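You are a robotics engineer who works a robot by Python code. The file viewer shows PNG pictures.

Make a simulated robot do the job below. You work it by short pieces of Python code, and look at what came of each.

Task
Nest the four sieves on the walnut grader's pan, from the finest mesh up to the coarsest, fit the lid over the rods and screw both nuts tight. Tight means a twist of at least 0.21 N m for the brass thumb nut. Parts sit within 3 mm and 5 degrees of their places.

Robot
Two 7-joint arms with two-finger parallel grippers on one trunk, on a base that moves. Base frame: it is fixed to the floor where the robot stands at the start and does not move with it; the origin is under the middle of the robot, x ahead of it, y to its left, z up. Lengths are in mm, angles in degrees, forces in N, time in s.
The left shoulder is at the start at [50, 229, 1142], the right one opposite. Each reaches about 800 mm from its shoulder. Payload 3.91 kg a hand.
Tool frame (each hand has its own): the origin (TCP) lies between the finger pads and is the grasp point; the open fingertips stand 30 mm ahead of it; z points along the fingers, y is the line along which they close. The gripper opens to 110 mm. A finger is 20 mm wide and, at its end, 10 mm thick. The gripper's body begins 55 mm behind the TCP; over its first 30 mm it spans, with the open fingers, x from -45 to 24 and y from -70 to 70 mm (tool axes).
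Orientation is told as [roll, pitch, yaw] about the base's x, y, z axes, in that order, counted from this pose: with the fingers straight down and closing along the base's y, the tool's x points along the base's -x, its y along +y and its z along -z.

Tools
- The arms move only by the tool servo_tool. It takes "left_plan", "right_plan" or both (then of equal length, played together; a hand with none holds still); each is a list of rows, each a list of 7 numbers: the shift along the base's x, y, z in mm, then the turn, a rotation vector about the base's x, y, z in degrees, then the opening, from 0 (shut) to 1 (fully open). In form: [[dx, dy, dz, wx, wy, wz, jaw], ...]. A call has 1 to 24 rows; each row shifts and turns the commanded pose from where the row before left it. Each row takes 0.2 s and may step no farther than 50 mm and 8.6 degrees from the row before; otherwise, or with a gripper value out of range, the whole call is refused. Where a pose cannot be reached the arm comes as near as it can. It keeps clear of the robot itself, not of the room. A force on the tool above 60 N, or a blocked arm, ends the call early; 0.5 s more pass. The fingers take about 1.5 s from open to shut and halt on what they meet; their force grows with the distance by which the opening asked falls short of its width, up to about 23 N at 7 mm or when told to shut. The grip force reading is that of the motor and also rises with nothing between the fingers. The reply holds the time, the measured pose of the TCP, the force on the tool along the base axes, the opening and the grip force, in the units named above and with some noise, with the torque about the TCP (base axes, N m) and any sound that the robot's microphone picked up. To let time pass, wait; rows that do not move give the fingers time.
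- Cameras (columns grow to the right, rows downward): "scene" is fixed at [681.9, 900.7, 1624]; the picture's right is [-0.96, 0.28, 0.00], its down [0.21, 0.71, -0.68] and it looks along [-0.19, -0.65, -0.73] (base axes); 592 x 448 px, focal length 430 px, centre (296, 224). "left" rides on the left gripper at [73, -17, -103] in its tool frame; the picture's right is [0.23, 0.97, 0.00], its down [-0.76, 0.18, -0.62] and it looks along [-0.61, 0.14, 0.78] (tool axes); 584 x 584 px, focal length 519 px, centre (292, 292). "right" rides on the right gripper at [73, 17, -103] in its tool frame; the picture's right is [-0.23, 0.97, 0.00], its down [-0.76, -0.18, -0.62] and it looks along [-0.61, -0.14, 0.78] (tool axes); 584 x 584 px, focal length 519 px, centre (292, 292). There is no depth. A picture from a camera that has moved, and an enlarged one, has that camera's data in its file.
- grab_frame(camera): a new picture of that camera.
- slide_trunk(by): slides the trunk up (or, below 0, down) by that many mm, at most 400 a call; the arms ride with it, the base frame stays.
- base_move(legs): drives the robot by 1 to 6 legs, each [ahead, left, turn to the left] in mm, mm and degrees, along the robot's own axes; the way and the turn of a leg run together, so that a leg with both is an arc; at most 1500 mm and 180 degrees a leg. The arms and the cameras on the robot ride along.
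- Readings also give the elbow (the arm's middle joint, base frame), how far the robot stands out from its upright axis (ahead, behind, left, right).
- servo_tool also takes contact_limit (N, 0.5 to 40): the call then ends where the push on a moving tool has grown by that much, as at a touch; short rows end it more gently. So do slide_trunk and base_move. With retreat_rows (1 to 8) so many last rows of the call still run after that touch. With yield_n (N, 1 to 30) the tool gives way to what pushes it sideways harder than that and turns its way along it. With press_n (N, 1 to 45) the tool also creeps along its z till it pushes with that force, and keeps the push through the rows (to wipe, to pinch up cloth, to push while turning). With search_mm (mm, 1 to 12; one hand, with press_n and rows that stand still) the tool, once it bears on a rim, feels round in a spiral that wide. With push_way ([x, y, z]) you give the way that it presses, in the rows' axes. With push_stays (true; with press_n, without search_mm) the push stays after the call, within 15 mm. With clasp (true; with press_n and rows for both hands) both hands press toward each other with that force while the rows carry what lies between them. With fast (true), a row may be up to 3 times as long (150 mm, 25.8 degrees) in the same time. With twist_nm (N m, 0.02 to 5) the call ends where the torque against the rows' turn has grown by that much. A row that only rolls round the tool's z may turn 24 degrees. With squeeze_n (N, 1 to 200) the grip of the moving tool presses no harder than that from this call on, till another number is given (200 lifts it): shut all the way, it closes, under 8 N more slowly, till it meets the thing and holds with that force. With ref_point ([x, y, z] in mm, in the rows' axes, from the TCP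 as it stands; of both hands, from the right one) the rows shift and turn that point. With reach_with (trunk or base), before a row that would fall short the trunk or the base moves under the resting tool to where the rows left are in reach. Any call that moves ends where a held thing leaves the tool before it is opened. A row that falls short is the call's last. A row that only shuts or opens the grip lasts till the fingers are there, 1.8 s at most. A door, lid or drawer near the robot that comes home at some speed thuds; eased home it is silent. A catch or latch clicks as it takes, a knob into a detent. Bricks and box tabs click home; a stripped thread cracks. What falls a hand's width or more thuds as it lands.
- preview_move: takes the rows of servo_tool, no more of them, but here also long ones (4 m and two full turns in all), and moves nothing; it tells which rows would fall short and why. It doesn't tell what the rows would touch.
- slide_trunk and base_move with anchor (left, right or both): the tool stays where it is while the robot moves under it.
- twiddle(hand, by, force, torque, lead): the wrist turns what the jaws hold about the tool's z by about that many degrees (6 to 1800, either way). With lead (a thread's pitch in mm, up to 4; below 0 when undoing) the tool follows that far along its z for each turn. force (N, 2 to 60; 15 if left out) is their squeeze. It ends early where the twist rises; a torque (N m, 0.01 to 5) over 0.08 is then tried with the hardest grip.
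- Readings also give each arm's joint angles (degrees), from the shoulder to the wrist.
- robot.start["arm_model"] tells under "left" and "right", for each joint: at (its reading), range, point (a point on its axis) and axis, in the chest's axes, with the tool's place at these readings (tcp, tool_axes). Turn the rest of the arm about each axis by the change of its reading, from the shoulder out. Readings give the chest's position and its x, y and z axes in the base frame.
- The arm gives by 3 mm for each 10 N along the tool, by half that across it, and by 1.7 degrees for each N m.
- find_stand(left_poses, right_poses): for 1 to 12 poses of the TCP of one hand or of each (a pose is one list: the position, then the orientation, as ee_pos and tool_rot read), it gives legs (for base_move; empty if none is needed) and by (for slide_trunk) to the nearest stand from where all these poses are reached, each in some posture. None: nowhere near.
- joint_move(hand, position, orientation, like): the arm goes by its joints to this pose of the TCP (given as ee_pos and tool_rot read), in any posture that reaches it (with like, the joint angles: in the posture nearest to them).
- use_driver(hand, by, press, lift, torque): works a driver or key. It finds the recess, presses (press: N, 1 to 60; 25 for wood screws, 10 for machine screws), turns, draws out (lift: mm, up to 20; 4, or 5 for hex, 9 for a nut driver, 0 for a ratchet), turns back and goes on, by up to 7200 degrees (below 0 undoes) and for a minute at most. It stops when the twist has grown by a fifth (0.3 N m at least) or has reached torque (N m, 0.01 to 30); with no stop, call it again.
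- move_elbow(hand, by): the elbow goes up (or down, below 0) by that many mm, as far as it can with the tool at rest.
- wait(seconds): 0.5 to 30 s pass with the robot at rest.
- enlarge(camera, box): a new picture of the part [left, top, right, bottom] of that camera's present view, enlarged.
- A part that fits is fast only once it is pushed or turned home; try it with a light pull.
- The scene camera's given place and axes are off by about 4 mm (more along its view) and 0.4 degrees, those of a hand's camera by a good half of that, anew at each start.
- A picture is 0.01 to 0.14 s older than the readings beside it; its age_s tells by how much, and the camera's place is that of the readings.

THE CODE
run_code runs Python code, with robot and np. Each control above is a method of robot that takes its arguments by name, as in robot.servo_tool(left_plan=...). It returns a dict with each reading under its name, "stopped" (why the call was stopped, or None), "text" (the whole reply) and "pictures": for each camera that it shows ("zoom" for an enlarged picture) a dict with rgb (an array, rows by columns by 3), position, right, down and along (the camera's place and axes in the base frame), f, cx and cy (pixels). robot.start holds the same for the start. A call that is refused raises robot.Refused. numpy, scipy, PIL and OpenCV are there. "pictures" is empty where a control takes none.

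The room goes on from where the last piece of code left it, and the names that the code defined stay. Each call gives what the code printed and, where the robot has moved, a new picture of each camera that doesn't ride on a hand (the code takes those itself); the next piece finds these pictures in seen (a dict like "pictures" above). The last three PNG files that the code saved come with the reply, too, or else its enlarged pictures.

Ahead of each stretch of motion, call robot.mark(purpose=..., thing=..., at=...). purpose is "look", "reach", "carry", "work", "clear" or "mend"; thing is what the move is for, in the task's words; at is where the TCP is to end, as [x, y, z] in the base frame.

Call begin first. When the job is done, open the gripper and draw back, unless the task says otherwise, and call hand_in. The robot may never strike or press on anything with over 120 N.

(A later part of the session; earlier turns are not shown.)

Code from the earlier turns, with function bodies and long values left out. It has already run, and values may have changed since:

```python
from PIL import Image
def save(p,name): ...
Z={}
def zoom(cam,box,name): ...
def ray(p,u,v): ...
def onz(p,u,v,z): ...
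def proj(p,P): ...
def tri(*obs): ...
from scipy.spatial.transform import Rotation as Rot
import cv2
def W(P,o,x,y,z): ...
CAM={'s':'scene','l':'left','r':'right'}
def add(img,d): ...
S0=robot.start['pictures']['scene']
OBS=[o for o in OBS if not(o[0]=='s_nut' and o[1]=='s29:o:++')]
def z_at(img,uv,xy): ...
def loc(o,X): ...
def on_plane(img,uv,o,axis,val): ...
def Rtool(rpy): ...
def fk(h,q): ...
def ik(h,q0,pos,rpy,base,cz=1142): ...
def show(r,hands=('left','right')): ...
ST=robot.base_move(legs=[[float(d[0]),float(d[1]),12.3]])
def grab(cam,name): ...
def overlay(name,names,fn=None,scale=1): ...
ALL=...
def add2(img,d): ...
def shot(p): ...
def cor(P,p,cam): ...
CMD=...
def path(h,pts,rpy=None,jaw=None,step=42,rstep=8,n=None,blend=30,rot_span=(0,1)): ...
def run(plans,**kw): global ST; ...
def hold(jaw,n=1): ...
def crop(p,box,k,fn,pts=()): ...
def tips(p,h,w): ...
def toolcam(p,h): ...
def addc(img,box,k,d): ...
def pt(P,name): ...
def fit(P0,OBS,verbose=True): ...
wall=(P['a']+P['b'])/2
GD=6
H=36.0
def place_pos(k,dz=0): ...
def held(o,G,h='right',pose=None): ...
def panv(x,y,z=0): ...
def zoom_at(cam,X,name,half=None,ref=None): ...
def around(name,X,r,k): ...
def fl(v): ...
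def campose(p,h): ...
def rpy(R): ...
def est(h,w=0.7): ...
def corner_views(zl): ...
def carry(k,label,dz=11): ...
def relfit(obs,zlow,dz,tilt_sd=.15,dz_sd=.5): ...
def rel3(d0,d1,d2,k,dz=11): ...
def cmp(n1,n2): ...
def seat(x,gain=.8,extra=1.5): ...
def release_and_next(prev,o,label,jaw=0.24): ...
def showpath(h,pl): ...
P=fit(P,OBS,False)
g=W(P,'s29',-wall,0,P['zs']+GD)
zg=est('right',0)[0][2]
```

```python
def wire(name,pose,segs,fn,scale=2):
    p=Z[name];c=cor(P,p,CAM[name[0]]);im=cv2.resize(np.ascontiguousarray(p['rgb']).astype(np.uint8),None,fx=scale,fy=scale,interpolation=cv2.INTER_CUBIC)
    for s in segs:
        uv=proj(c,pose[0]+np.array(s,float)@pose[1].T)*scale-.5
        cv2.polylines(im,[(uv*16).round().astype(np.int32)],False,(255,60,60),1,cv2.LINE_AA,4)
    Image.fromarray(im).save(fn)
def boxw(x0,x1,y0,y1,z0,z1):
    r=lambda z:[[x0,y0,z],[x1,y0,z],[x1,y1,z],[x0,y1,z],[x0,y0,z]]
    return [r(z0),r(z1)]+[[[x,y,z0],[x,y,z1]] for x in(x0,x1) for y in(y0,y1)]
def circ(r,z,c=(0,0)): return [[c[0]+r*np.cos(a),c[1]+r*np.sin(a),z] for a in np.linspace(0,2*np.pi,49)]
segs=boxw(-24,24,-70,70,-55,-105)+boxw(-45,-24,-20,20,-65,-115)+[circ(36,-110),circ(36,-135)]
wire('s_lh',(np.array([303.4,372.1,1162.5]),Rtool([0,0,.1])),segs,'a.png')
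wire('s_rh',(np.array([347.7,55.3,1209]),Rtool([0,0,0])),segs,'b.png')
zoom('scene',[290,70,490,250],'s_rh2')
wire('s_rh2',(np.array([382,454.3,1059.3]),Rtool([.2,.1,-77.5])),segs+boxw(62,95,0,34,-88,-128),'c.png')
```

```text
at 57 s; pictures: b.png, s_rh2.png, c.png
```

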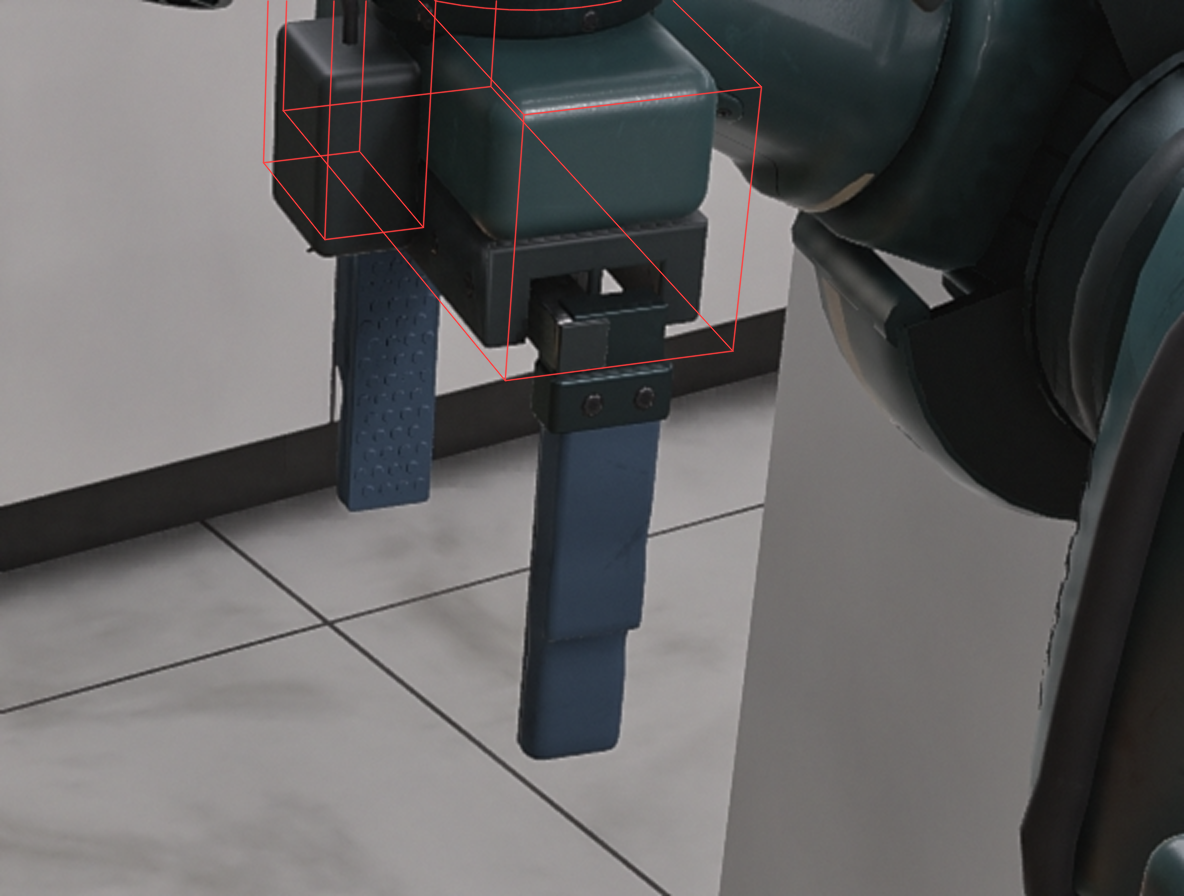

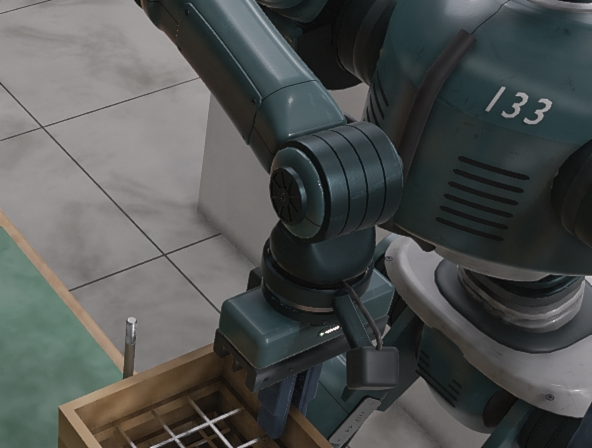

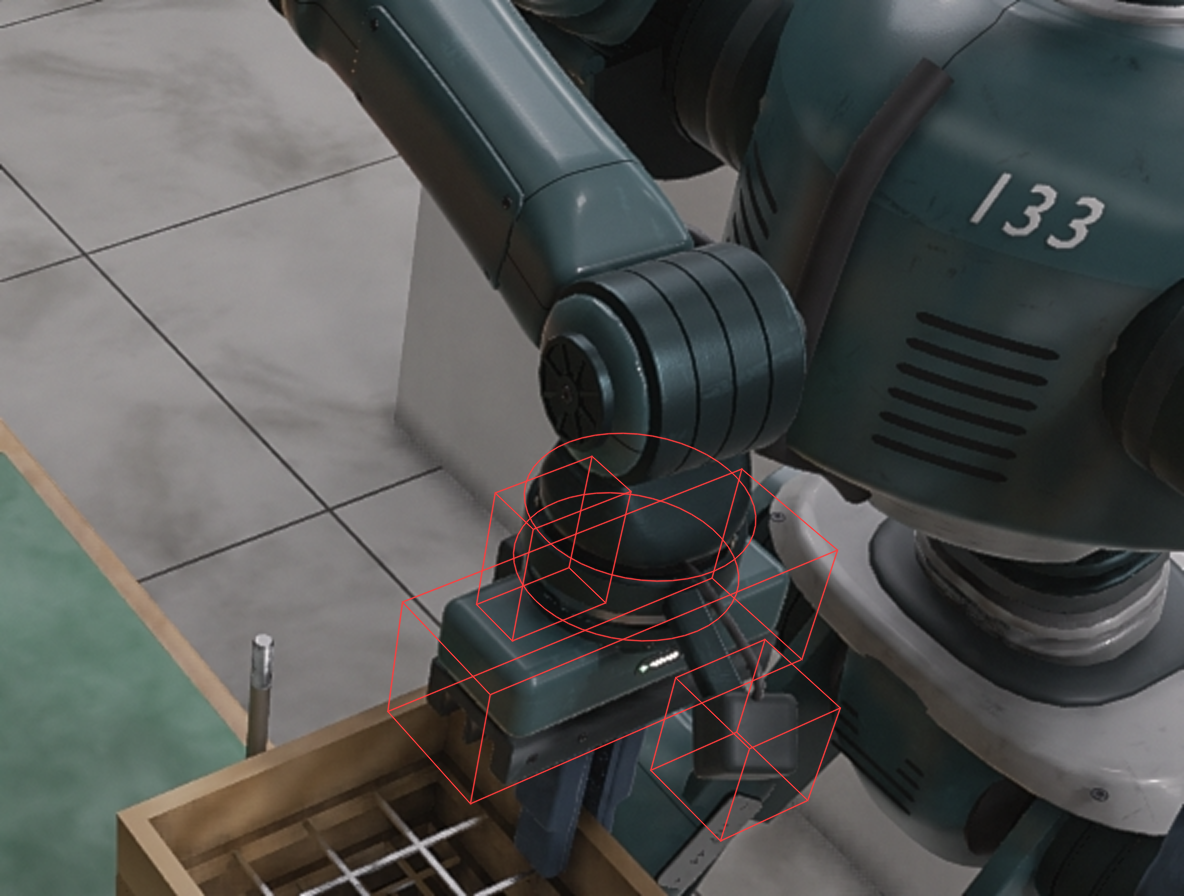

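```python
c=CMD['right'][0].copy()
robot.mark(purpose='clear',thing='29 mm sieve',at=fl([c[0],c[1],1125]))
run({'right':hold(0.3)})
N2=pt(P,'n2::');N1=pt(P,'n1::');print(loc('pan',N1),loc('pan',N2))
YN=P['pan_t']+63;tx=Rtool([0,0,YN])[:,0]
gN=np.array([N2[0],N2[1],P['zn']+17.5])
robot.mark(purpose='reach',thing='brass thumb nut',at=fl(gN))
e=gN+tx*20;e[2]=1060
pl=path('right',[[c[0],c[1],1135],W(P,'pan',-60,-150,1130),e+[0,0,40],e],[0,0,YN],jaw=.46,blend=40,rot_span=(0.12,1),rstep=8.55)
print(len(pl));showpath('right',pl)
print(robot.preview_move(right_plan=pl)['text'])
tot=np.sum(pl,0);half=[*fl(tot[:6]/2),.46]
print(robot.preview_move(right_plan=[half,half,[*fl(gN-e),0,0,0,.46]])['text'])
print(ik('right',np.array([105.0, 30, -115.5, 110, -88.8, 70.1, -160]),gN,[0,0,YN],(56.9,252.7,12.4)))
```

```text
stopped: None clock 58.2
right ee_pos=[381.9, 454.0, 1059.9] tool_rot=[0.2, 0.2, -77.5] ft_force=[-0.7, 0.2, 0.4] ft_torque=[0.02, 0.02, -0.03] grip_width=32.6 gripper_force=0.1 joint angles=[119.6, -7.8, -101.1, 82.7, -58.5, 80.1, -5.3] elbow=[403.2, 154.8, 1286.8]
cmd {'right': array([ 383.1,  453.5, 1057.7])}
["right joints allow a turn about the tool's z of: [190.0, -170.0]"]
[ -58.1616392  -147.27039719  876.44748725] [  11.64937414 -147.32388993  876.44748725]
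23
[ -70    2 1063] [ -70    2 1074] [ -70    2 1088] [ -70    1 1103] [ -70   -3 1117] [ -69  -12 1128] [ -68  -26 1133] [ -67  -40 1134] [ -66  -55 1133] [ -65  -69 1133] [ -64  -84 1132] [ -63  -98 1132] [ -62 -113 1131] [ -60 -127 1130] [ -54 -140 1127] [ -44 -150 1123] [ -32 -156 1117] [ -20 -160 1110] [  -8 -163 1102] [   0 -165 1090] [   3 -165 1076] [   3 -165 1065] [   3 -165 1060] every row is in reach
every row is in reach
(array([  98.40039016,   15.17612907, -111.01787889,   93.00557688,
        -82.46188634,   70.97165737, -168.27689162]), np.float64(0.004516044384679982), array([ 463.30699369,   42.8746804 , 1179.30490759]))
at 58 s; pictures: scene
```

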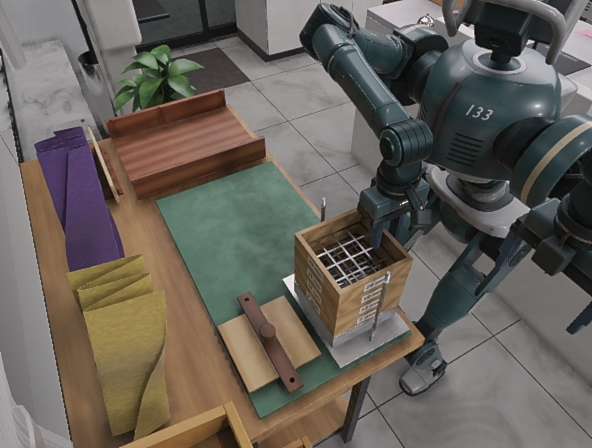

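```python
YN=P['pan_t']+61;tx=Rtool([0,0,YN])[:,0]
e=gN+tx*20;e[2]=1060
pl=path('right',[[c[0],c[1],1135],W(P,'pan',-60,-150,1130),e+[0,0,40],e],[0,0,YN],jaw=.46,blend=40,rot_span=(0.12,1),rstep=8.55)
run({'right':pl})
est('right',0)
grab('right','r16');overlay('r16',[n for n in ALL if n[0] in 'pln'],scale=2)
zoom('scene',[250,130,430,300],'s_h');
```

```text
stopped: None clock 63.0
right ee_pos=[489.3, 306.9, 1059.4] tool_rot=[0.0, -0.1, 74.0] ft_force=[-0.8, 0.3, -0.3] ft_torque=[-0.01, 0.0, -0.02] grip_width=50.6 gripper_force=0.1 joint angles=[100.8, 20.7, -84.0, 94.8, -79.0, 98.7, -166.1] elbow=[456.9, 12.3, 1200.8]
cmd {'right': array([ 490.2,  307. , 1060. ])}
["right joints allow a turn about the tool's z of: [360.0, 0.0]"]
cam [ 489.4  308.2 1058.6] [-7.000e-02 -1.400e-01  7.399e+01] read [489.3, 306.9, 1059.4] [0.0, -0.1, 74.0] cmd [ 490.2  307.  1060. ] [ 0.    0.   73.73]
at 63 s; pictures: scene, r16.png, s_h.png
```

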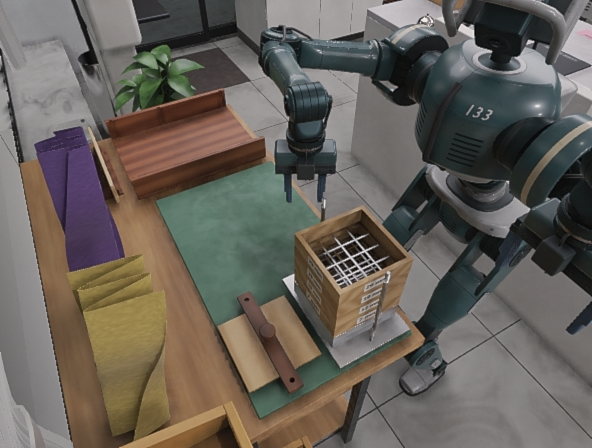

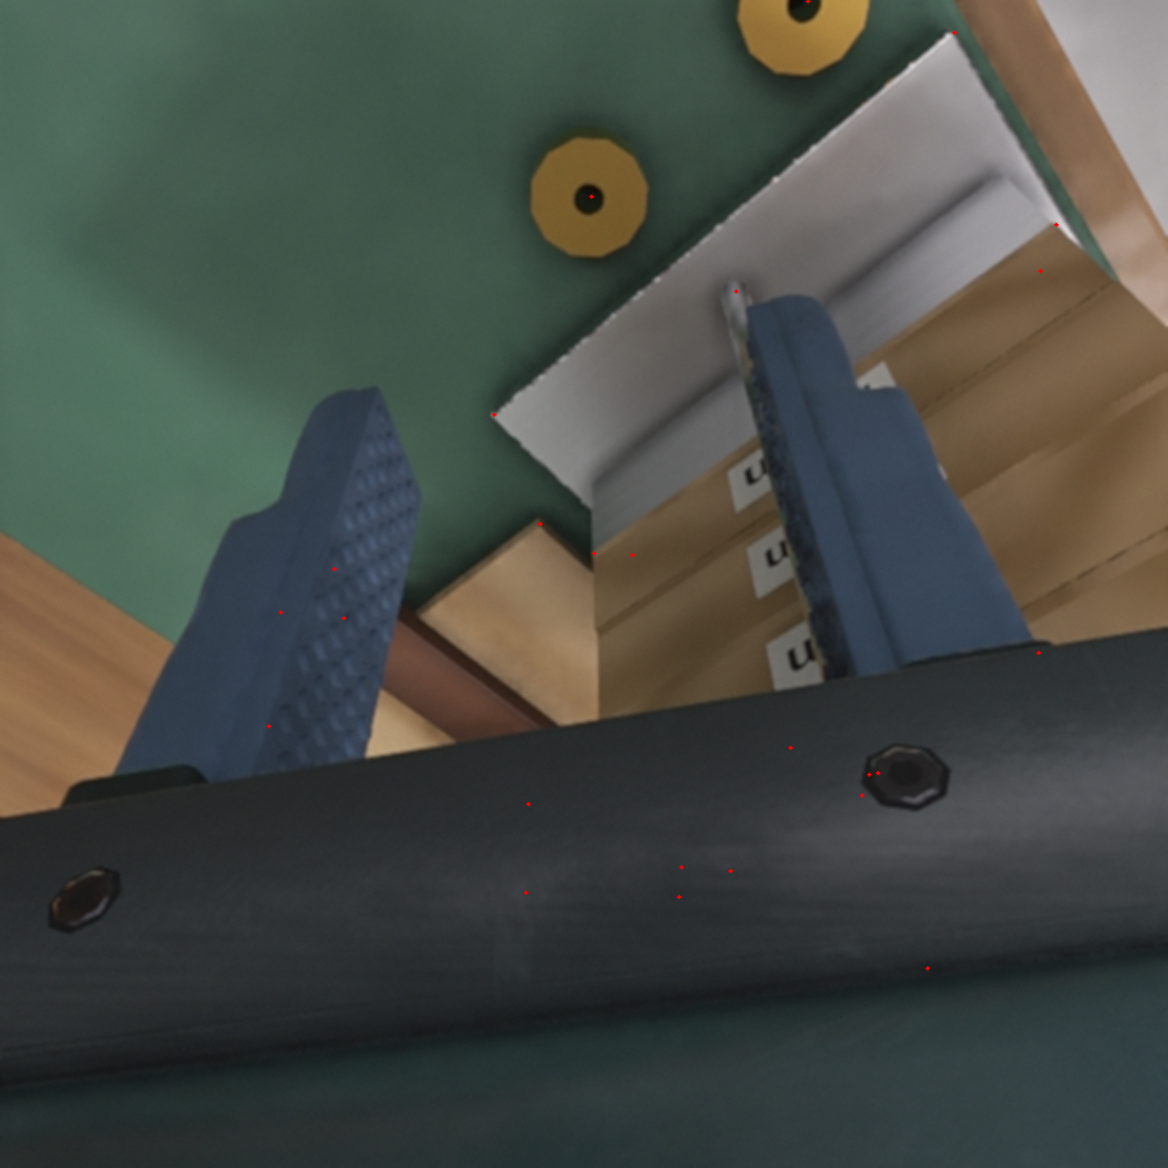

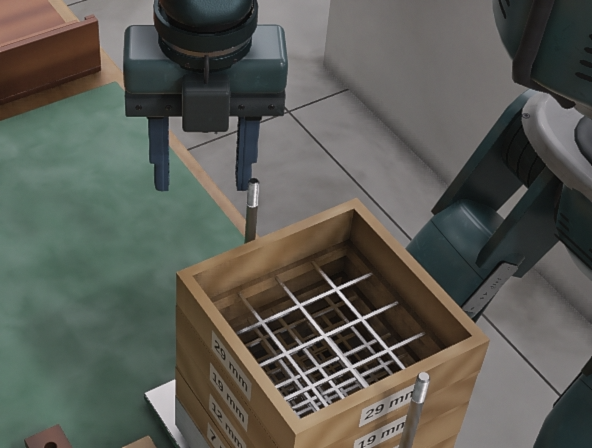

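```python
add2('r16',{'n2::':(589,199),'n1::':(803,5),'pan:base:--':(953,33),'pan:base:+-':(493,414),'pan:o:--':(1054,225),'pan:o:+-':(593,552),'lid:o:--':(539,524)})
P=fit(P,OBS)
N2=pt(P,'n2::');gN=np.array([N2[0],N2[1],P['zn']+17.5])
pl=path('right',[gN+tx*16+[0,0,80],gN+tx*7+[0,0,22]],[0,0,YN-.2],jaw=.46,step=28)
print(robot.preview_move(right_plan=pl)['text'])
run({'right':pl})
est('right',0)
grab('right','r17');overlay('r17',[n for n in ALL if n[0] in 'pln'],scale=2)
zoom('scene',[270,145,380,245],'s_h');
```

```text
rms 0.7119609015545282
a=74.94±0.10, b=66.71±0.09, zs=901.58±1.10, zp=908.39±1.08, zb=867.57±1.12, bx=82.18±0.18, by=114.50±0.21, ry=96.15±0.17, zr=1085.96±1.04, pan_x=452.01±0.41, pan_y=467.43±0.36, pan_t=12.72±0.07, s7_x=536.97±0.36, s7_y=53.03±0.49, s7_t=12.57±0.10, s12_x=705.21±0.46, s12_y=94.93±0.56, s12_t=14.25±0.12, s19_x=678.99±0.41, s19_y=251.04±0.43, s19_t=13.05±0.09, s29_x=499.78±0.31, s29_y=217.75±0.35, s29_t=12.54±0.07, lid_x=621.66±0.50, lid_y=505.30±0.48, lid_t=12.63±0.09, la=74.64±0.18, zl=870.33±1.17, barx=14.53±0.20, bary=112.70±0.25, zbar=880.60±1.14, zk=904.70±1.28, n1_x=427.87±0.38, n1_y=310.98±0.35, n2_x=495.94±0.39, n2_y=326.32±0.37, zn=876.36±1.14, scene0=-1.88±1.15, scene1=-0.30±1.22, scene2=-9.21±1.33, scene3=0.26±0.06, scene4=0.23±0.06, scene5=0.14±0.05, left0=-0.45±0.37, left1=0.22±0.69, left2=-0.92±0.83, left3=0.04±0.08, left4=0.03±0.08, left5=-0.14±0.07, right0=1.39±0.32, right1=0.63±0.66, right2=1.77±0.83, right3=0.15±0.07, right4=0.01±0.07, right5=-0.07±0.06, fx=9.74±0.10, fy=0.65±0.23, fz=30.41±0.85, f0=0.61±0.53
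('s_7', 's29:o:--', (424, 224)) [-4.2 -1.3]
('s_12', 's19:o:++', (251, 387)) [-4.   1.5]
every row is in reach
stopped: None clock 65.1
right ee_pos=[492.5, 321.2, 916.5] tool_rot=[0.1, -0.1, 73.7] ft_force=[0.0, -0.7, -1.4] ft_torque=[0.05, 0.03, 0.04] grip_width=50.6 gripper_force=0.1 joint angles=[88.1, 19.3, -94.4, 95.3, -92.2, 85.1, -165.3] elbow=[462.6, 21.5, 1131.1]
cmd {'right': array([494. , 319.6, 915.9])}
["right joints allow a turn about the tool's z of: [340.0, 0.0]"]
cam [492.8 319.  915.9] [ 7.000e-02 -6.000e-02  7.379e+01] read [492.5, 321.2, 916.5] [0.1, -0.1, 73.7] cmd [494.  319.6 915.9] [ 0.    0.   73.53]
at 65 s; pictures: scene, r17.png, s_h.png
```

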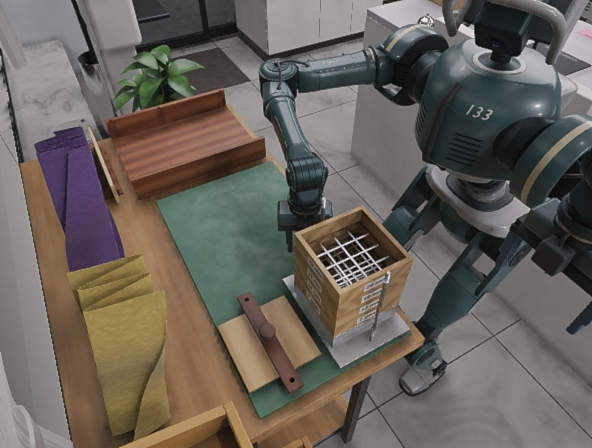

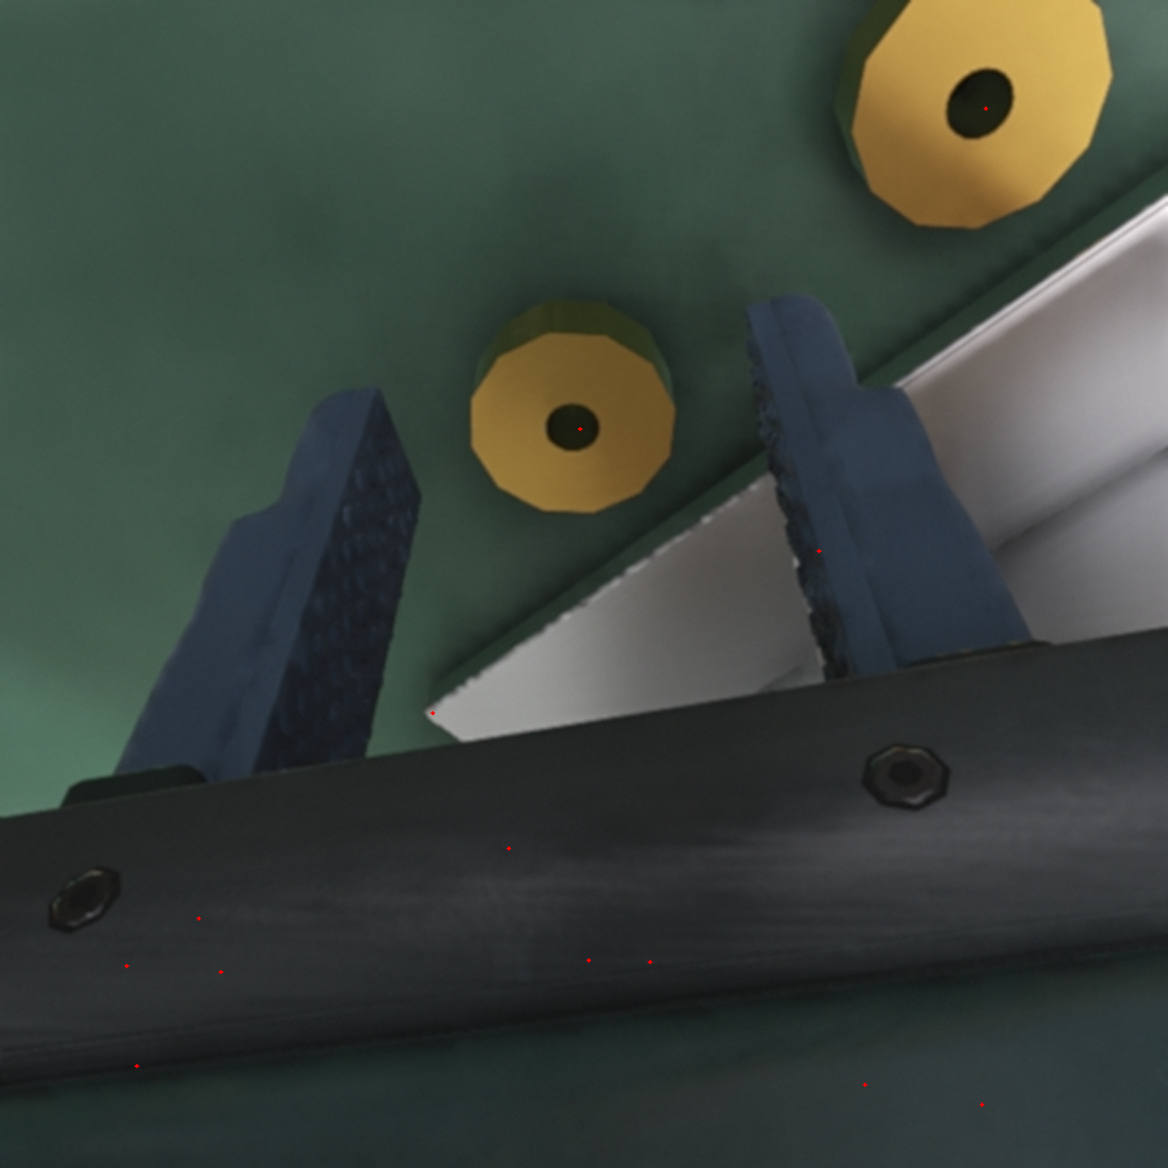

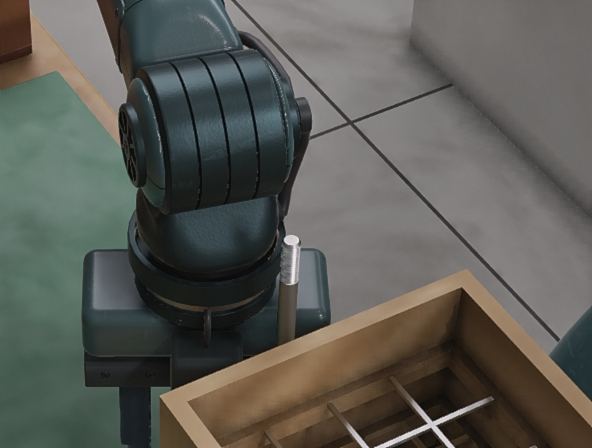

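```python
def intool(img,uv,z,k=2):
    h=CAM[img[0]];c=cor(P,toolcam(Z[img],h),h);return onz(c,(uv[0]+.5)/k,(uv[1]+.5)/k,z)
nt=intool('r17',(572,427),916.2-P['zn']);print(nt)
d=Rtool([.08,-.08,73.75])@(nt-[0,0,17.5]);print(d,CMD['right'][0]+d,gN)
run({'right':path('right',[CMD['right'][0]+d*[1,1,.6],CMD['right'][0]+d],None,jaw=.42,step=10,blend=5)},contact_limit=6)
assert not ST['stopped']
grab('right','r18')
run({'right':hold(0,2)})
est('right',0)
grab('right','r19');overlay('r19',[],scale=2)
zoom('scene',[270,145,380,245],'s_h');
```

```text
[-7.54623073 -2.16056207 39.83927727]
[  4.16468158   6.67884099 -22.33171391] [498.14436249 326.27950503 893.52900882] [495.94050798 326.32042276 893.86072273]
stopped: None clock 66.6
right ee_pos=[497.7, 327.0, 892.1] tool_rot=[0.1, -0.1, 73.7] ft_force=[0.6, -0.3, 0.1] ft_torque=[0.0, -0.02, 0.01] grip_width=46.5 gripper_force=0.2 joint angles=[86.0, 17.6, -95.7, 92.2, -94.1, 83.2, -166.5] elbow=[462.6, 32.5, 1119.5]
cmd {'right': array([498.1, 326.3, 893.5])}
["right joints allow a turn about the tool's z of: [340.0, 0.0]"]
stopped: None clock 67.6
right ee_pos=[497.7, 327.0, 892.1] tool_rot=[0.1, -0.1, 73.7] ft_force=[-0.6, 0.2, 0.2] ft_torque=[-0.01, -0.01, -0.02] grip_width=29.1 gripper_force=23.1 joint angles=[86.0, 17.6, -95.7, 92.2, -94.1, 83.2, -166.5] elbow=[462.6, 32.5, 1119.5]
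cmd {'right': array([498.1, 326.3, 893.5])}
["right joints allow a turn about the tool's z of: [340.0, 0.0]"]
cam [497.2 327.9 893.3] [-0.   -0.12 73.79] read [497.7, 327.0, 892.1] [0.1, -0.1, 73.7] cmd [498.1 326.3 893.5] [ 0.    0.   73.53]
at 68 s; pictures: scene, r18.png, r19.png, s_h.png
```

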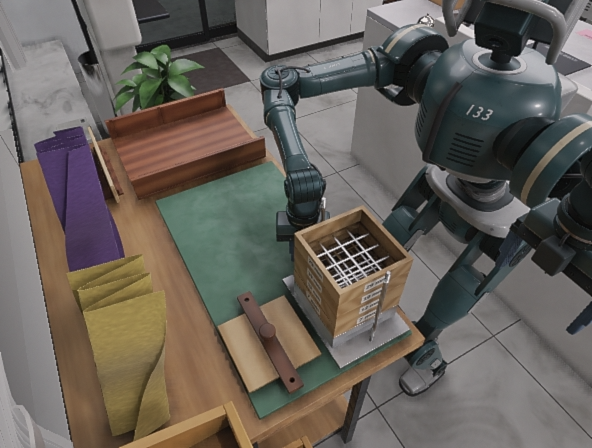

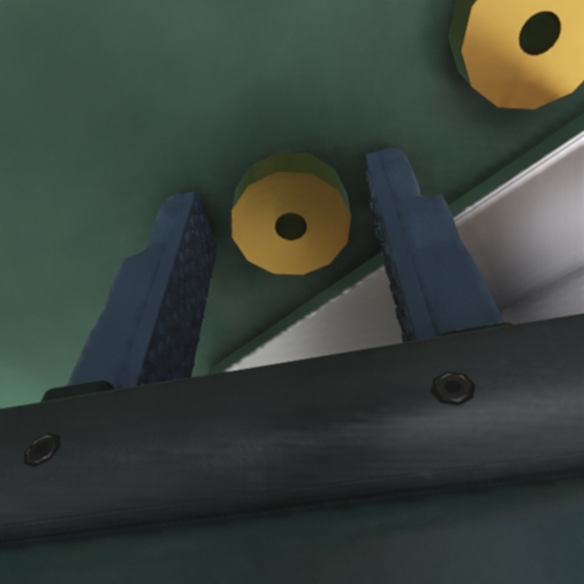

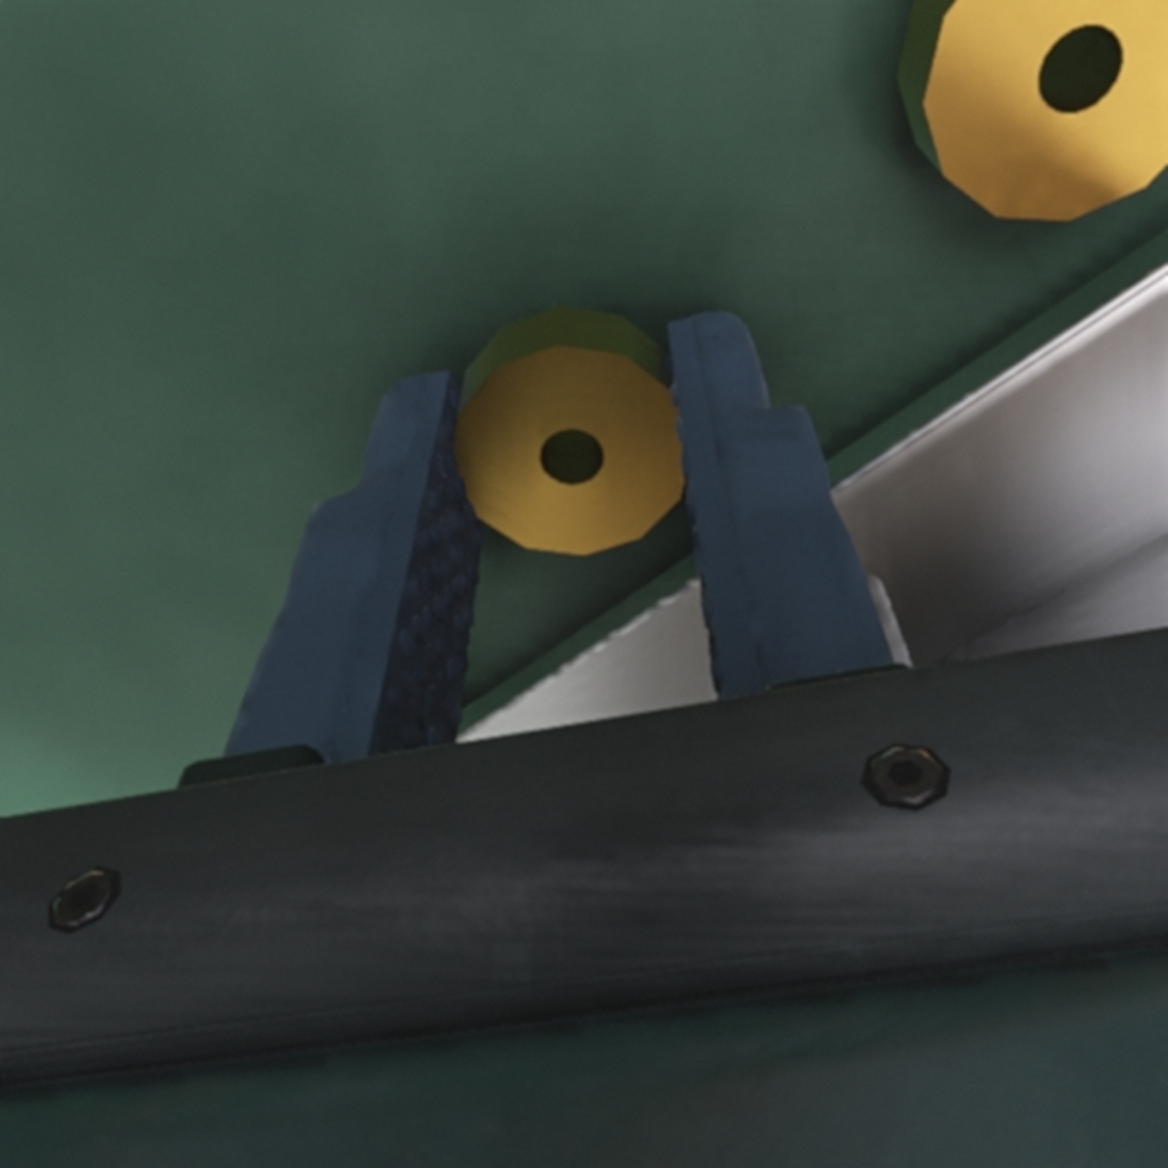

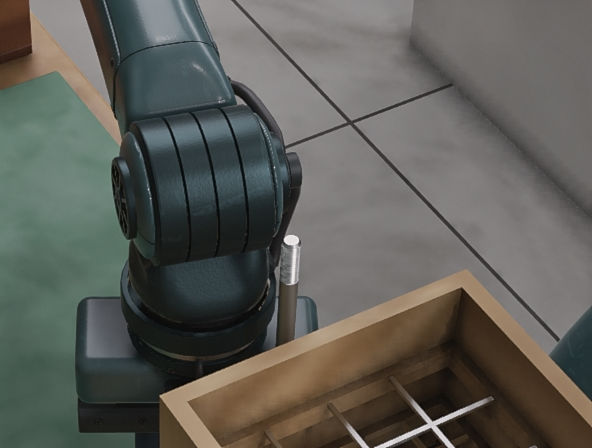

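```python
NT=intool('r19',(572,456),892.7-P['zn']);print('nut in tool',NT)
c=CMD['right'][0].copy()
WAIT=W(P,'pan',25,-177,1156)
plR=path('right',[c+[0,0,12],c+tx*18+[0,0,70],W(P,'pan',14,-174,1080),WAIT],[0,0,P['pan_t']+50],blend=30,rot_span=(.55,1),step=36)
print(len(plR),robot.preview_move(right_plan=plR)['text'])
K=pt(P,'lid:knob:');print(K,loc('pan',K))
plL=path('left',[W(P,'pan',60,190,1165),W(P,'pan',174,30,1100),K+[0,0,75]],[0,0,P['lid_t']],jaw=.5,blend=70)
print(len(plL),robot.preview_move(left_plan=plL)['text'])
B=(56.9,252.7,12.4)
def arm_pts(h,q,cz=1142):
    Rb=Rot.from_euler('z',B[2],degrees=True).as_matrix();c=np.array([B[0],B[1],cz]);p,R,pts=fk(h,q)
    return Rb@p+c,Rb@R,pts@Rb.T+c
def rodclear(h,q,cz=1142):
    p,R,pts=arm_pts(h,q,cz);seg=np.vstack([np.linspace(pts[1],pts[3],20),np.linspace(pts[3],pts[5],30)])
    return min(np.linalg.norm(seg-pt(P,'pan:rodt:'+s),axis=1).min() for s in'+-')
for q0 in([85,30,90,50,90,-90,0],[100,25,120,50,60,-80,0],[110,15,140,50,40,-70,0]):
    for X in(K+[0,0,75],K+[0,0,9],K+[0,0,240],W(P,'pan',0,0,1150)):
        q,e,el=ik('left',np.array(q0,float),X,[0,0,P['lid_t']],B);print(q.round(),round(e,1),loc('pan',el).round(),round(rodclear('left',q)))
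```

```text
nut in tool [ 1.22661434  0.1607314  16.33927727]
10 every row is in reach
[621.66311234 505.29886911 904.7031202 ] [ 1.73831949e+02 -4.25831474e-01  9.04703120e+02]
14 left hand would fall short: row 9, 10, 11, 13 (row 9: joint 1, 2 at its end (1 is at the shoulder); short by 43.0 mm and 0.0 degrees; another posture of the arm reaches the last pose; with reach_with the robot looks for a place from which the rows are in reach)
[  71.    3.  -32.   52.   35. -115.   26.] 0.0 [ -82.  110. 1058.] 20
[  61.   -4.  -16.   52.   12. -112.   16.] 0.0 [-102.   76. 1010.] 64
[ 102.    4.  -62.   32.   71. -115.   27.] 0.0 [ -79.  108. 1214.] 150
[ 103.   31.  -70.   95.  104. -115.   70.] 0.0 [-112.  246. 1209.] 195
[ 82. -23. 147.   2. 164. -86.  28.] 241.2 [ -97.   -6. 1087.] 43
[ 75. -23. 147.   2. 164. -78.  34.] 224.5 [-106.   -6. 1053.] 70
[ 101.  -23.  147.    2.  164. -108.    9.] 263.9 [ -94.   -4. 1183.] 129
[170.  24. 147. 144. 164.  -6. -23.] 347.2 [-316.  242. 1414.] 254
[ 82. -23. 147.   2. 164. -86.  28.] 241.2 [ -97.   -6. 1087.] 43
[ 75. -23. 147.   2. 164. -78.  34.] 224.5 [-106.   -6. 1053.] 70
[ 101.  -23.  147.    2.  164. -108.    9.] 263.9 [ -94.   -4. 1183.] 129
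[145. -23. 147.  72.  40.  96. 159.] 106.4 [-201.   -6. 1369.] 282
at 68 s; pictures: scene
```

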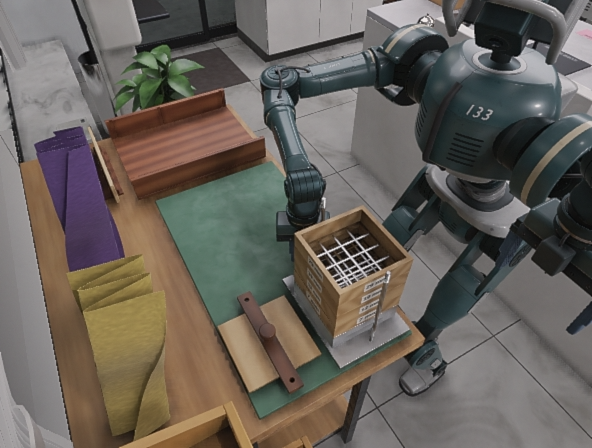

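```python
qL=np.array(ST['left_joint angles'])
for q0 in([100,15,-120,50,115,-80,0],[110,5,-140,50,140,-70,0]):
    for X in(K+[0,0,75],K+[0,0,9],K+[0,0,240],W(P,'pan',0,0,1150),W(P,'pan',160,50,1130)):
        q,e,el=ik('left',np.array(q0,float),X,[0,0,P['lid_t']],B);print(q.round(),round(e,1),loc('pan',el).round(),round(rodclear('left',q)))
for X in (W(P,'pan',160,50,1130),W(P,'pan',60,200,1160),W(P,'pan',-40,260,1160)):
    q,e,el=ik('left',np.array([110,25,-110,60,130,-90,0.]),X,[0,0,P['lid_t']],B);print('target',q.round(),e)
    for t in np.linspace(0,1,9):
        p,R,pts=arm_pts('left',qL+(q-qL)*t);print(loc('pan',p).round(),rpy(R).round(),loc('pan',pts[3]).round())
```

```text
[ 106.   12. -120.   52.  119.  -79.   34.] 0.0 [ -83.  150. 1215.] 113
[  99.   11. -122.   52.  117.  -73.   34.] 0.0 [ -76.  147. 1182.] 69
[ 116.    4. -116.   32.  123. -100.   25.] 0.0 [ -99.  110. 1270.] 202
[ 137.   29. -117.   95.  130.  -87.   55.] 0.0 [-184.  238. 1342.] 261
[ 119.   16. -118.   48.  123.  -95.   27.] 0.0 [-112.  173. 1281.] 212
[ 114.    4. -145.   52.  144.  -71.   26.] 0.0 [ -91.  115. 1252.] 136
[ 107.    3. -146.   52.  143.  -65.   26.] 0.0 [ -80.  112. 1218.] 94
[ 121.    0. -140.   32.  146.  -95.   20.] 0.0 [-109.   93. 1290.] 220
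[ 154.   15. -144.   95.  152.  -74.   38.] 0.0 [-236.  174. 1408.] 272
[ 127.    9. -143.   48.  146.  -88.   20.] 0.0 [-126.  143. 1315.] 231
target [ 119.   16. -118.   48.  124.  -95.   27.] 0.002965891953209209
[-127.  249. 1162.] [-0. -0. 13.] [-395.  374. 1299.]
[-108.  288. 1135.] [-17.  -1.  22.] [-400.  404. 1229.]
[ -75.  297. 1094.] [-31.   3.  25.] [-373.  416. 1163.]
[ -29.  270. 1054.] [-41.   8.  22.] [-320.  410. 1117.]
[  21.  216. 1028.] [-45.  12.  17.] [-254.  386. 1099.]
[  64.  151. 1020.] [-42.  14.  11.] [-188.  347. 1113.]
[  99.   95. 1030.] [-32.  14.   8.] [-136.  296. 1155.]
[ 130.   62. 1063.] [-17.  10.   9.] [-109.  237. 1215.]
[ 160.   50. 1130.] [-0. -0. 13.] [-112.  172. 1282.]
target [ 133.   47. -118.   79.  117. -100.   27.] 0.007677068620185839
[-127.  249. 1162.] [-0. -0. 13.] [-395.  374. 1299.]
[-123.  285. 1145.] [-11.  -2.  20.] [-412.  398. 1246.]
[-107.  299. 1118.] [-22.  -1.  23.] [-403.  412. 1194.]
[ -79.  289. 1092.] [-29.   1.  22.] [-371.  416. 1155.]
[ -45.  263. 1077.] [-32.   3.  18.] [-326.  412. 1138.]
[ -10.  229. 1075.] [-30.   4.  13.] [-276.  399. 1145.]
[  20.  201. 1087.] [-24.   4.  10.] [-235.  378. 1177.]
[  44.  190. 1113.] [-13.   3.   9.] [-210.  351. 1227.]
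[  60.  200. 1160.] [-0.  0. 13.] [-209.  319. 1288.]
target [ 136.   69. -108.   99.  110. -112.   31.] 0.01028065285174104
[-127.  249. 1162.] [-0. -0. 13.] [-395.  374. 1299.]
[-135.  284. 1153.] [-7. -2. 19.] [-419.  392. 1258.]
[-135.  302. 1135.] [-13.  -2.  22.] [-424.  405. 1216.]
[-125.  305. 1117.] [-18.  -1.  23.] [-410.  413. 1180.]
[-107.  296. 1105.] [-20.  -0.  20.] [-383.  417. 1157.]
[ -85.  281. 1103.] [-20.   0.  17.] [-350.  415. 1151.]
[ -64.  266. 1112.] [-16.   1.  13.] [-318.  410. 1163.]
[ -49.  257. 1131.] [-9.  1. 12.] [-294.  400. 1191.]
[ -40.  260. 1160.] [-0.  0. 13.] [-285.  388. 1231.]
at 68 s; pictures: none, as the robot has not moved
```

```python
Z['s0']=S0
for yy in(150,175,200): print('stand',on_plane('s0',(232,402),'pan',1,yy),on_plane('s0',(130,442),'pan',1,yy),on_plane('s0',(306,437),'pan',1,yy))
for q0 in([90,15,-100,50,100,-80,0],[100,15,-120,50,115,-80,0],[110,5,-140,50,140,-70,0]):
    q,e,el=ik('left',np.array(q0,float),K+[0,0,9],[0,0,P['lid_t']],B,1242);print(q.round(),round(e,1),loc('pan',el).round(),round(rodclear('left',q,1242)))
robot.mark(purpose='carry',thing='brass thumb nut',at=fl(WAIT))
plR=path('right',[c+[0,0,12],c+tx*18+[0,0,70],WAIT-[0,0,100]],[0,0,P['pan_t']+50],blend=30,rot_span=(.55,1),step=32)
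showpath('right',plR)
run({'right':plR})
assert not ST['stopped']
ST=robot.slide_trunk(by=100);show(ST);print(ST['chest position'])
for h in CMD: CMD[h][0]=CMD[h][0]+[0,0,100]
est('right',0);est('left',0)
grab('right','r20');overlay('r20',[n for n in ALL if n[0] in 'pl'],scale=2)
grab('left','l2');overlay('l2',[n for n in ALL if n[0] in 'pl'],scale=2)
```

```text
stand [ 292.5  150.  1057.5] [ 415.4  150.  1096.6] [172.3 150.  715. ]
stand [ 296.   175.  1120.8] [ 405.4  175.  1155.6] [189.1 175.  816.2]
stand [ 299.5  200.  1184.2] [ 395.3  200.  1214.6] [205.9 200.  917.4]
[  81.   10. -105.   43.   96.  -73.   33.] 0.0 [ -77.  141. 1191.] 75
[  88.    7. -123.   43.  114.  -66.   31.] 0.0 [ -72.  128. 1219.] 92
[  94.    1. -147.   43.  140.  -59.   25.] 0.0 [ -71.  100. 1247.] 112
[  14 -148  903] [  11 -152  922] [   8 -159  948] [   9 -165  975] [  13 -169 1001] [  19 -173 1028] [  23 -176 1047] [  25 -177 1056] stopped: None clock 69.6
right ee_pos=[515.2, 298.9, 1055.4] tool_rot=[0.1, 0.1, 63.0] ft_force=[-1.2, 0.5, -0.5] ft_torque=[0.0, -0.02, -0.02] grip_width=29.1 gripper_force=22.8 joint angles=[100.5, 21.5, -85.1, 91.0, -79.9, 98.6, -159.9] elbow=[461.3, 7.8, 1196.1]
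cmd {'right': array([ 515.4,  300.3, 1056. ])}
["right joints allow a turn about the tool's z of: [360.0, -10.0]"]
stopped: None clock 71.4
left ee_pos=[273.7, 681.2, 1260.4] tool_rot=[0.0, -0.1, 12.5] ft_force=[-0.1, 0.2, 0.1] ft_torque=[0.03, -0.01, 0.01] grip_width=110.1 gripper_force=0.2 joint angles=[12.6, 119.4, 11.2, 115.7, 127.0, -97.6, 28.1] elbow=[-17.4, 742.9, 1398.8]
right ee_pos=[514.2, 300.1, 1155.0] tool_rot=[0.1, 0.2, 63.0] ft_force=[0.0, 0.2, -0.9] ft_torque=[-0.01, -0.02, 0.01] grip_width=29.1 gripper_force=23.2 joint angles=[101.1, 21.5, -86.1, 91.0, -79.4, 97.9, -160.1] elbow=[456.5, 10.0, 1302.9]
[57.1, 251.8, 1242.5]
cam [ 514.1  299.4 1155.4] [-0.11  0.08 62.99] read [514.2, 300.1, 1155.0] [0.1, 0.2, 63.0] cmd [ 515.4  300.3 1156. ] [ 0.    0.   62.72]
cam [ 272.9  681.5 1262. ] [ 0.05 -0.1  12.62] read [273.7, 681.2, 1260.4] [0.0, -0.1, 12.5] cmd [ 273.4  681.4 1262.2] [-0.   -0.05 12.5 ]
at 71 s; pictures: scene, r20.png, l2.png
```

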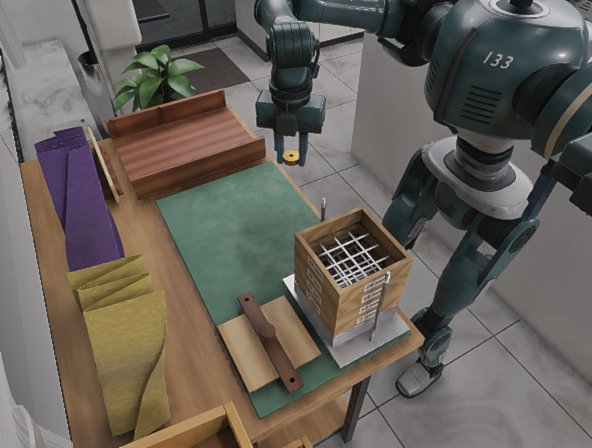

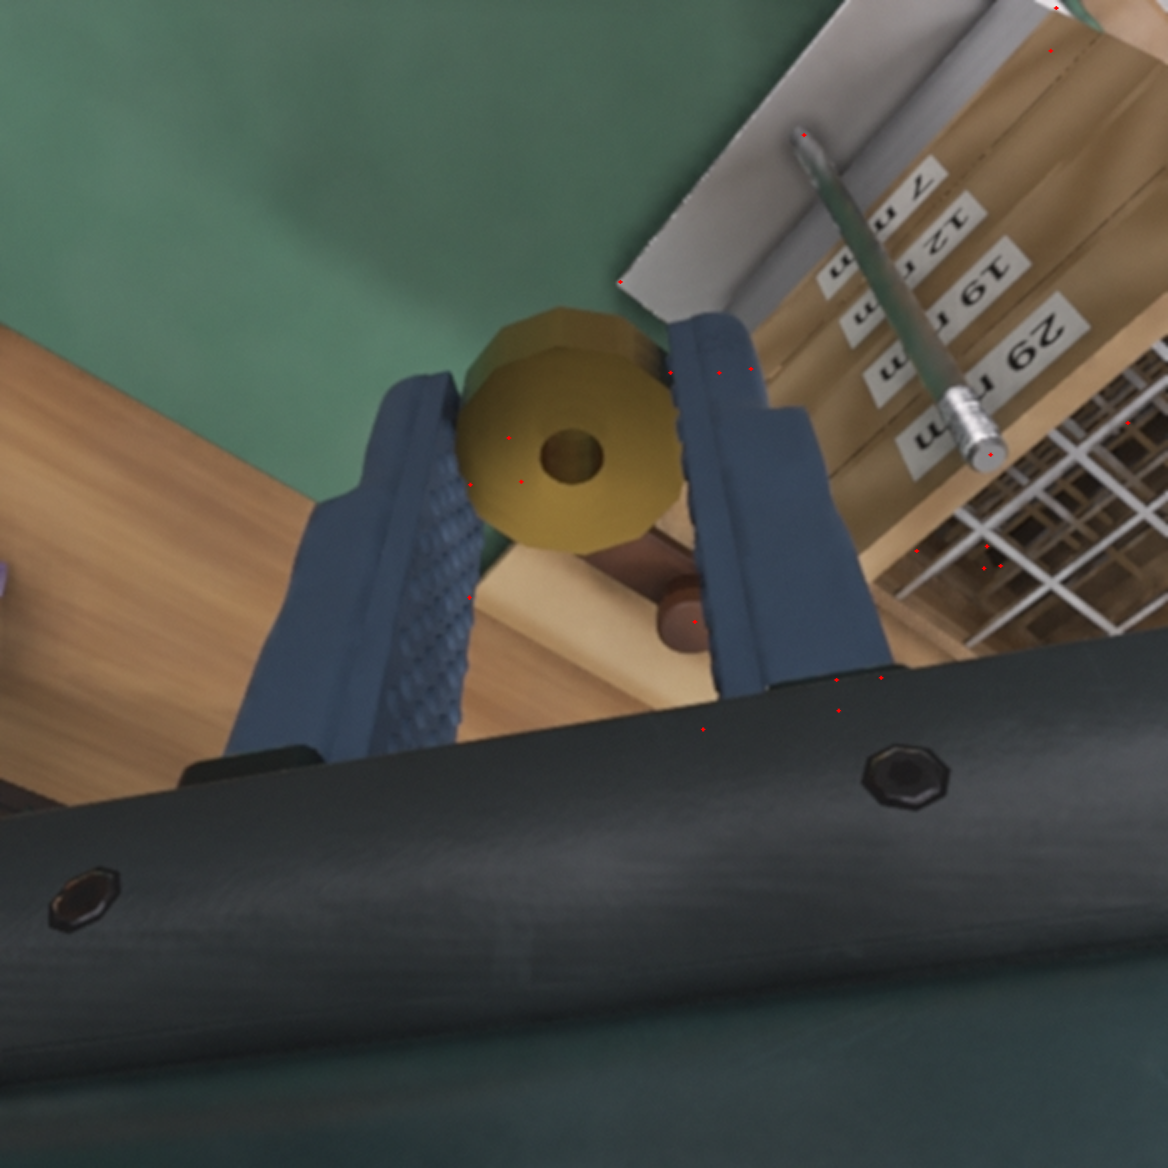

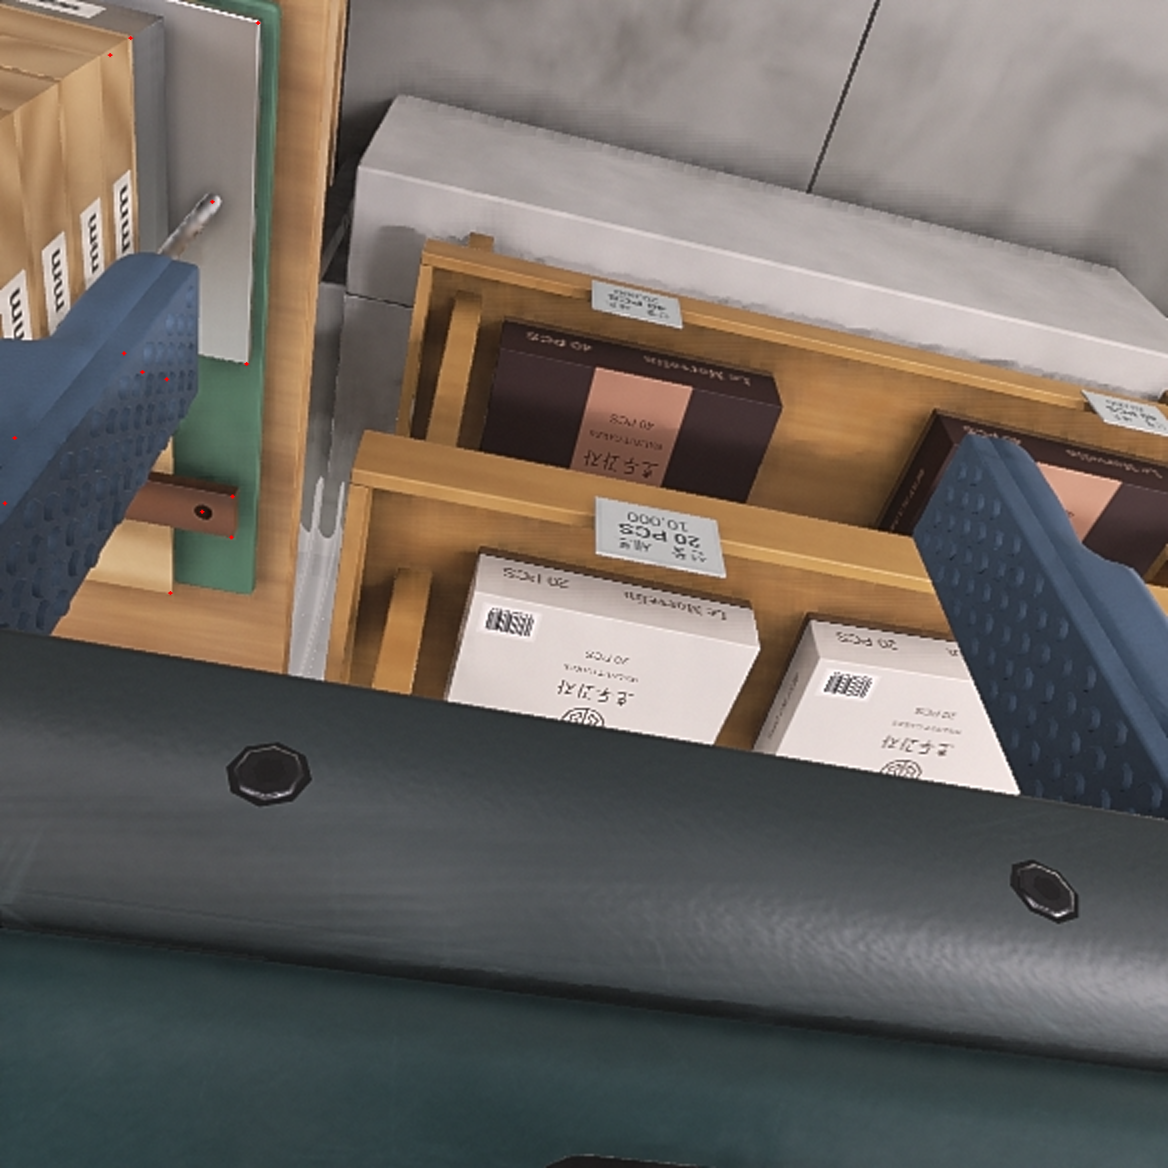

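```python
X,e=tri((cor(P,Z['l1'],'left'),323/2,579/2),(cor(P,Z['l2'],'left'),351/2,484/2),(cor(P,S0,'scene'),306,437));print(loc('pan',X),e)
qL=np.array(ST['left_joint angles'])
for T in ((150,50,1200),(120,90,1200),(90,120,1210),(100,130,1190),(50,150,1220)):
    X=W(P,'pan',*T)
    q,e,el=ik('left',np.array([115,20,-125,60,130,-90,0.]),X,[0,0,P['lid_t']],B,1242);print('target',T,q.round(),round(e,1))
    L=[]
    for t in np.linspace(0,1,11):
        p,R,pts=arm_pts('left',qL+(q-qL)*t,1242);tipz=min((p+R@[0,s*65,30])[2] for s in(1,-1));L.append([*loc('pan',p),tipz])
    print(np.array(L).round().astype(int).tolist())
```

```text
[187.86860508 168.73735235 805.        ] [1.1, 1.2, 2.3]
target (150, 50, 1200) [ 123.   17. -128.   57.  131.  -87.   28.] 0.0
[[-126, 249, 1260, 1230], [-114, 277, 1237, 1192], [-92, 286, 1204, 1148], [-60, 271, 1170, 1107], [-23, 236, 1142, 1076], [12, 187, 1123, 1057], [43, 134, 1114, 1049], [68, 87, 1113, 1052], [93, 56, 1123, 1068], [120, 44, 1148, 1103], [150, 50, 1200, 1170]]
target (120, 90, 1200) [ 128.   26. -130.   70.  129.  -84.   30.] 0.0
[[-126, 249, 1260, 1230], [-117, 275, 1238, 1194], [-99, 282, 1208, 1153], [-71, 268, 1177, 1116], [-38, 236, 1153, 1088], [-6, 191, 1138, 1072], [22, 144, 1130, 1066], [46, 104, 1130, 1068], [68, 79, 1137, 1082], [93, 74, 1157, 1113], [120, 90, 1200, 1170]]
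target (90, 120, 1210) [ 133.   33. -131.   79.  127.  -85.   31.] 0.0
[[-126, 249, 1260, 1230], [-120, 274, 1239, 1196], [-105, 280, 1212, 1158], [-81, 267, 1184, 1124], [-51, 238, 1163, 1100], [-22, 198, 1150, 1086], [4, 155, 1145, 1082], [26, 120, 1146, 1086], [46, 99, 1153, 1099], [68, 99, 1172, 1128], [90, 120, 1210, 1180]]
target (100, 130, 1190) [ 130.   33. -132.   77.  126.  -83.   29.] 0.0
[[-126, 249, 1260, 1230], [-119, 274, 1238, 1195], [-104, 282, 1209, 1156], [-79, 270, 1180, 1120], [-49, 242, 1156, 1092], [-19, 202, 1140, 1076], [8, 160, 1132, 1068], [31, 126, 1130, 1070], [52, 106, 1135, 1081], [76, 107, 1152, 1108], [100, 130, 1190, 1160]]
target (50, 150, 1220) [ 139.   41. -132.   88.  125.  -87.   33.] 0.0
[[-126, 249, 1260, 1230], [-124, 273, 1241, 1200], [-113, 279, 1216, 1165], [-93, 268, 1192, 1134], [-68, 242, 1174, 1112], [-42, 207, 1164, 1101], [-19, 170, 1160, 1099], [0, 140, 1163, 1104], [18, 124, 1171, 1119], [35, 126, 1188, 1145], [50, 150, 1220, 1190]]
at 71 s; pictures: none, as the robot has not moved
```

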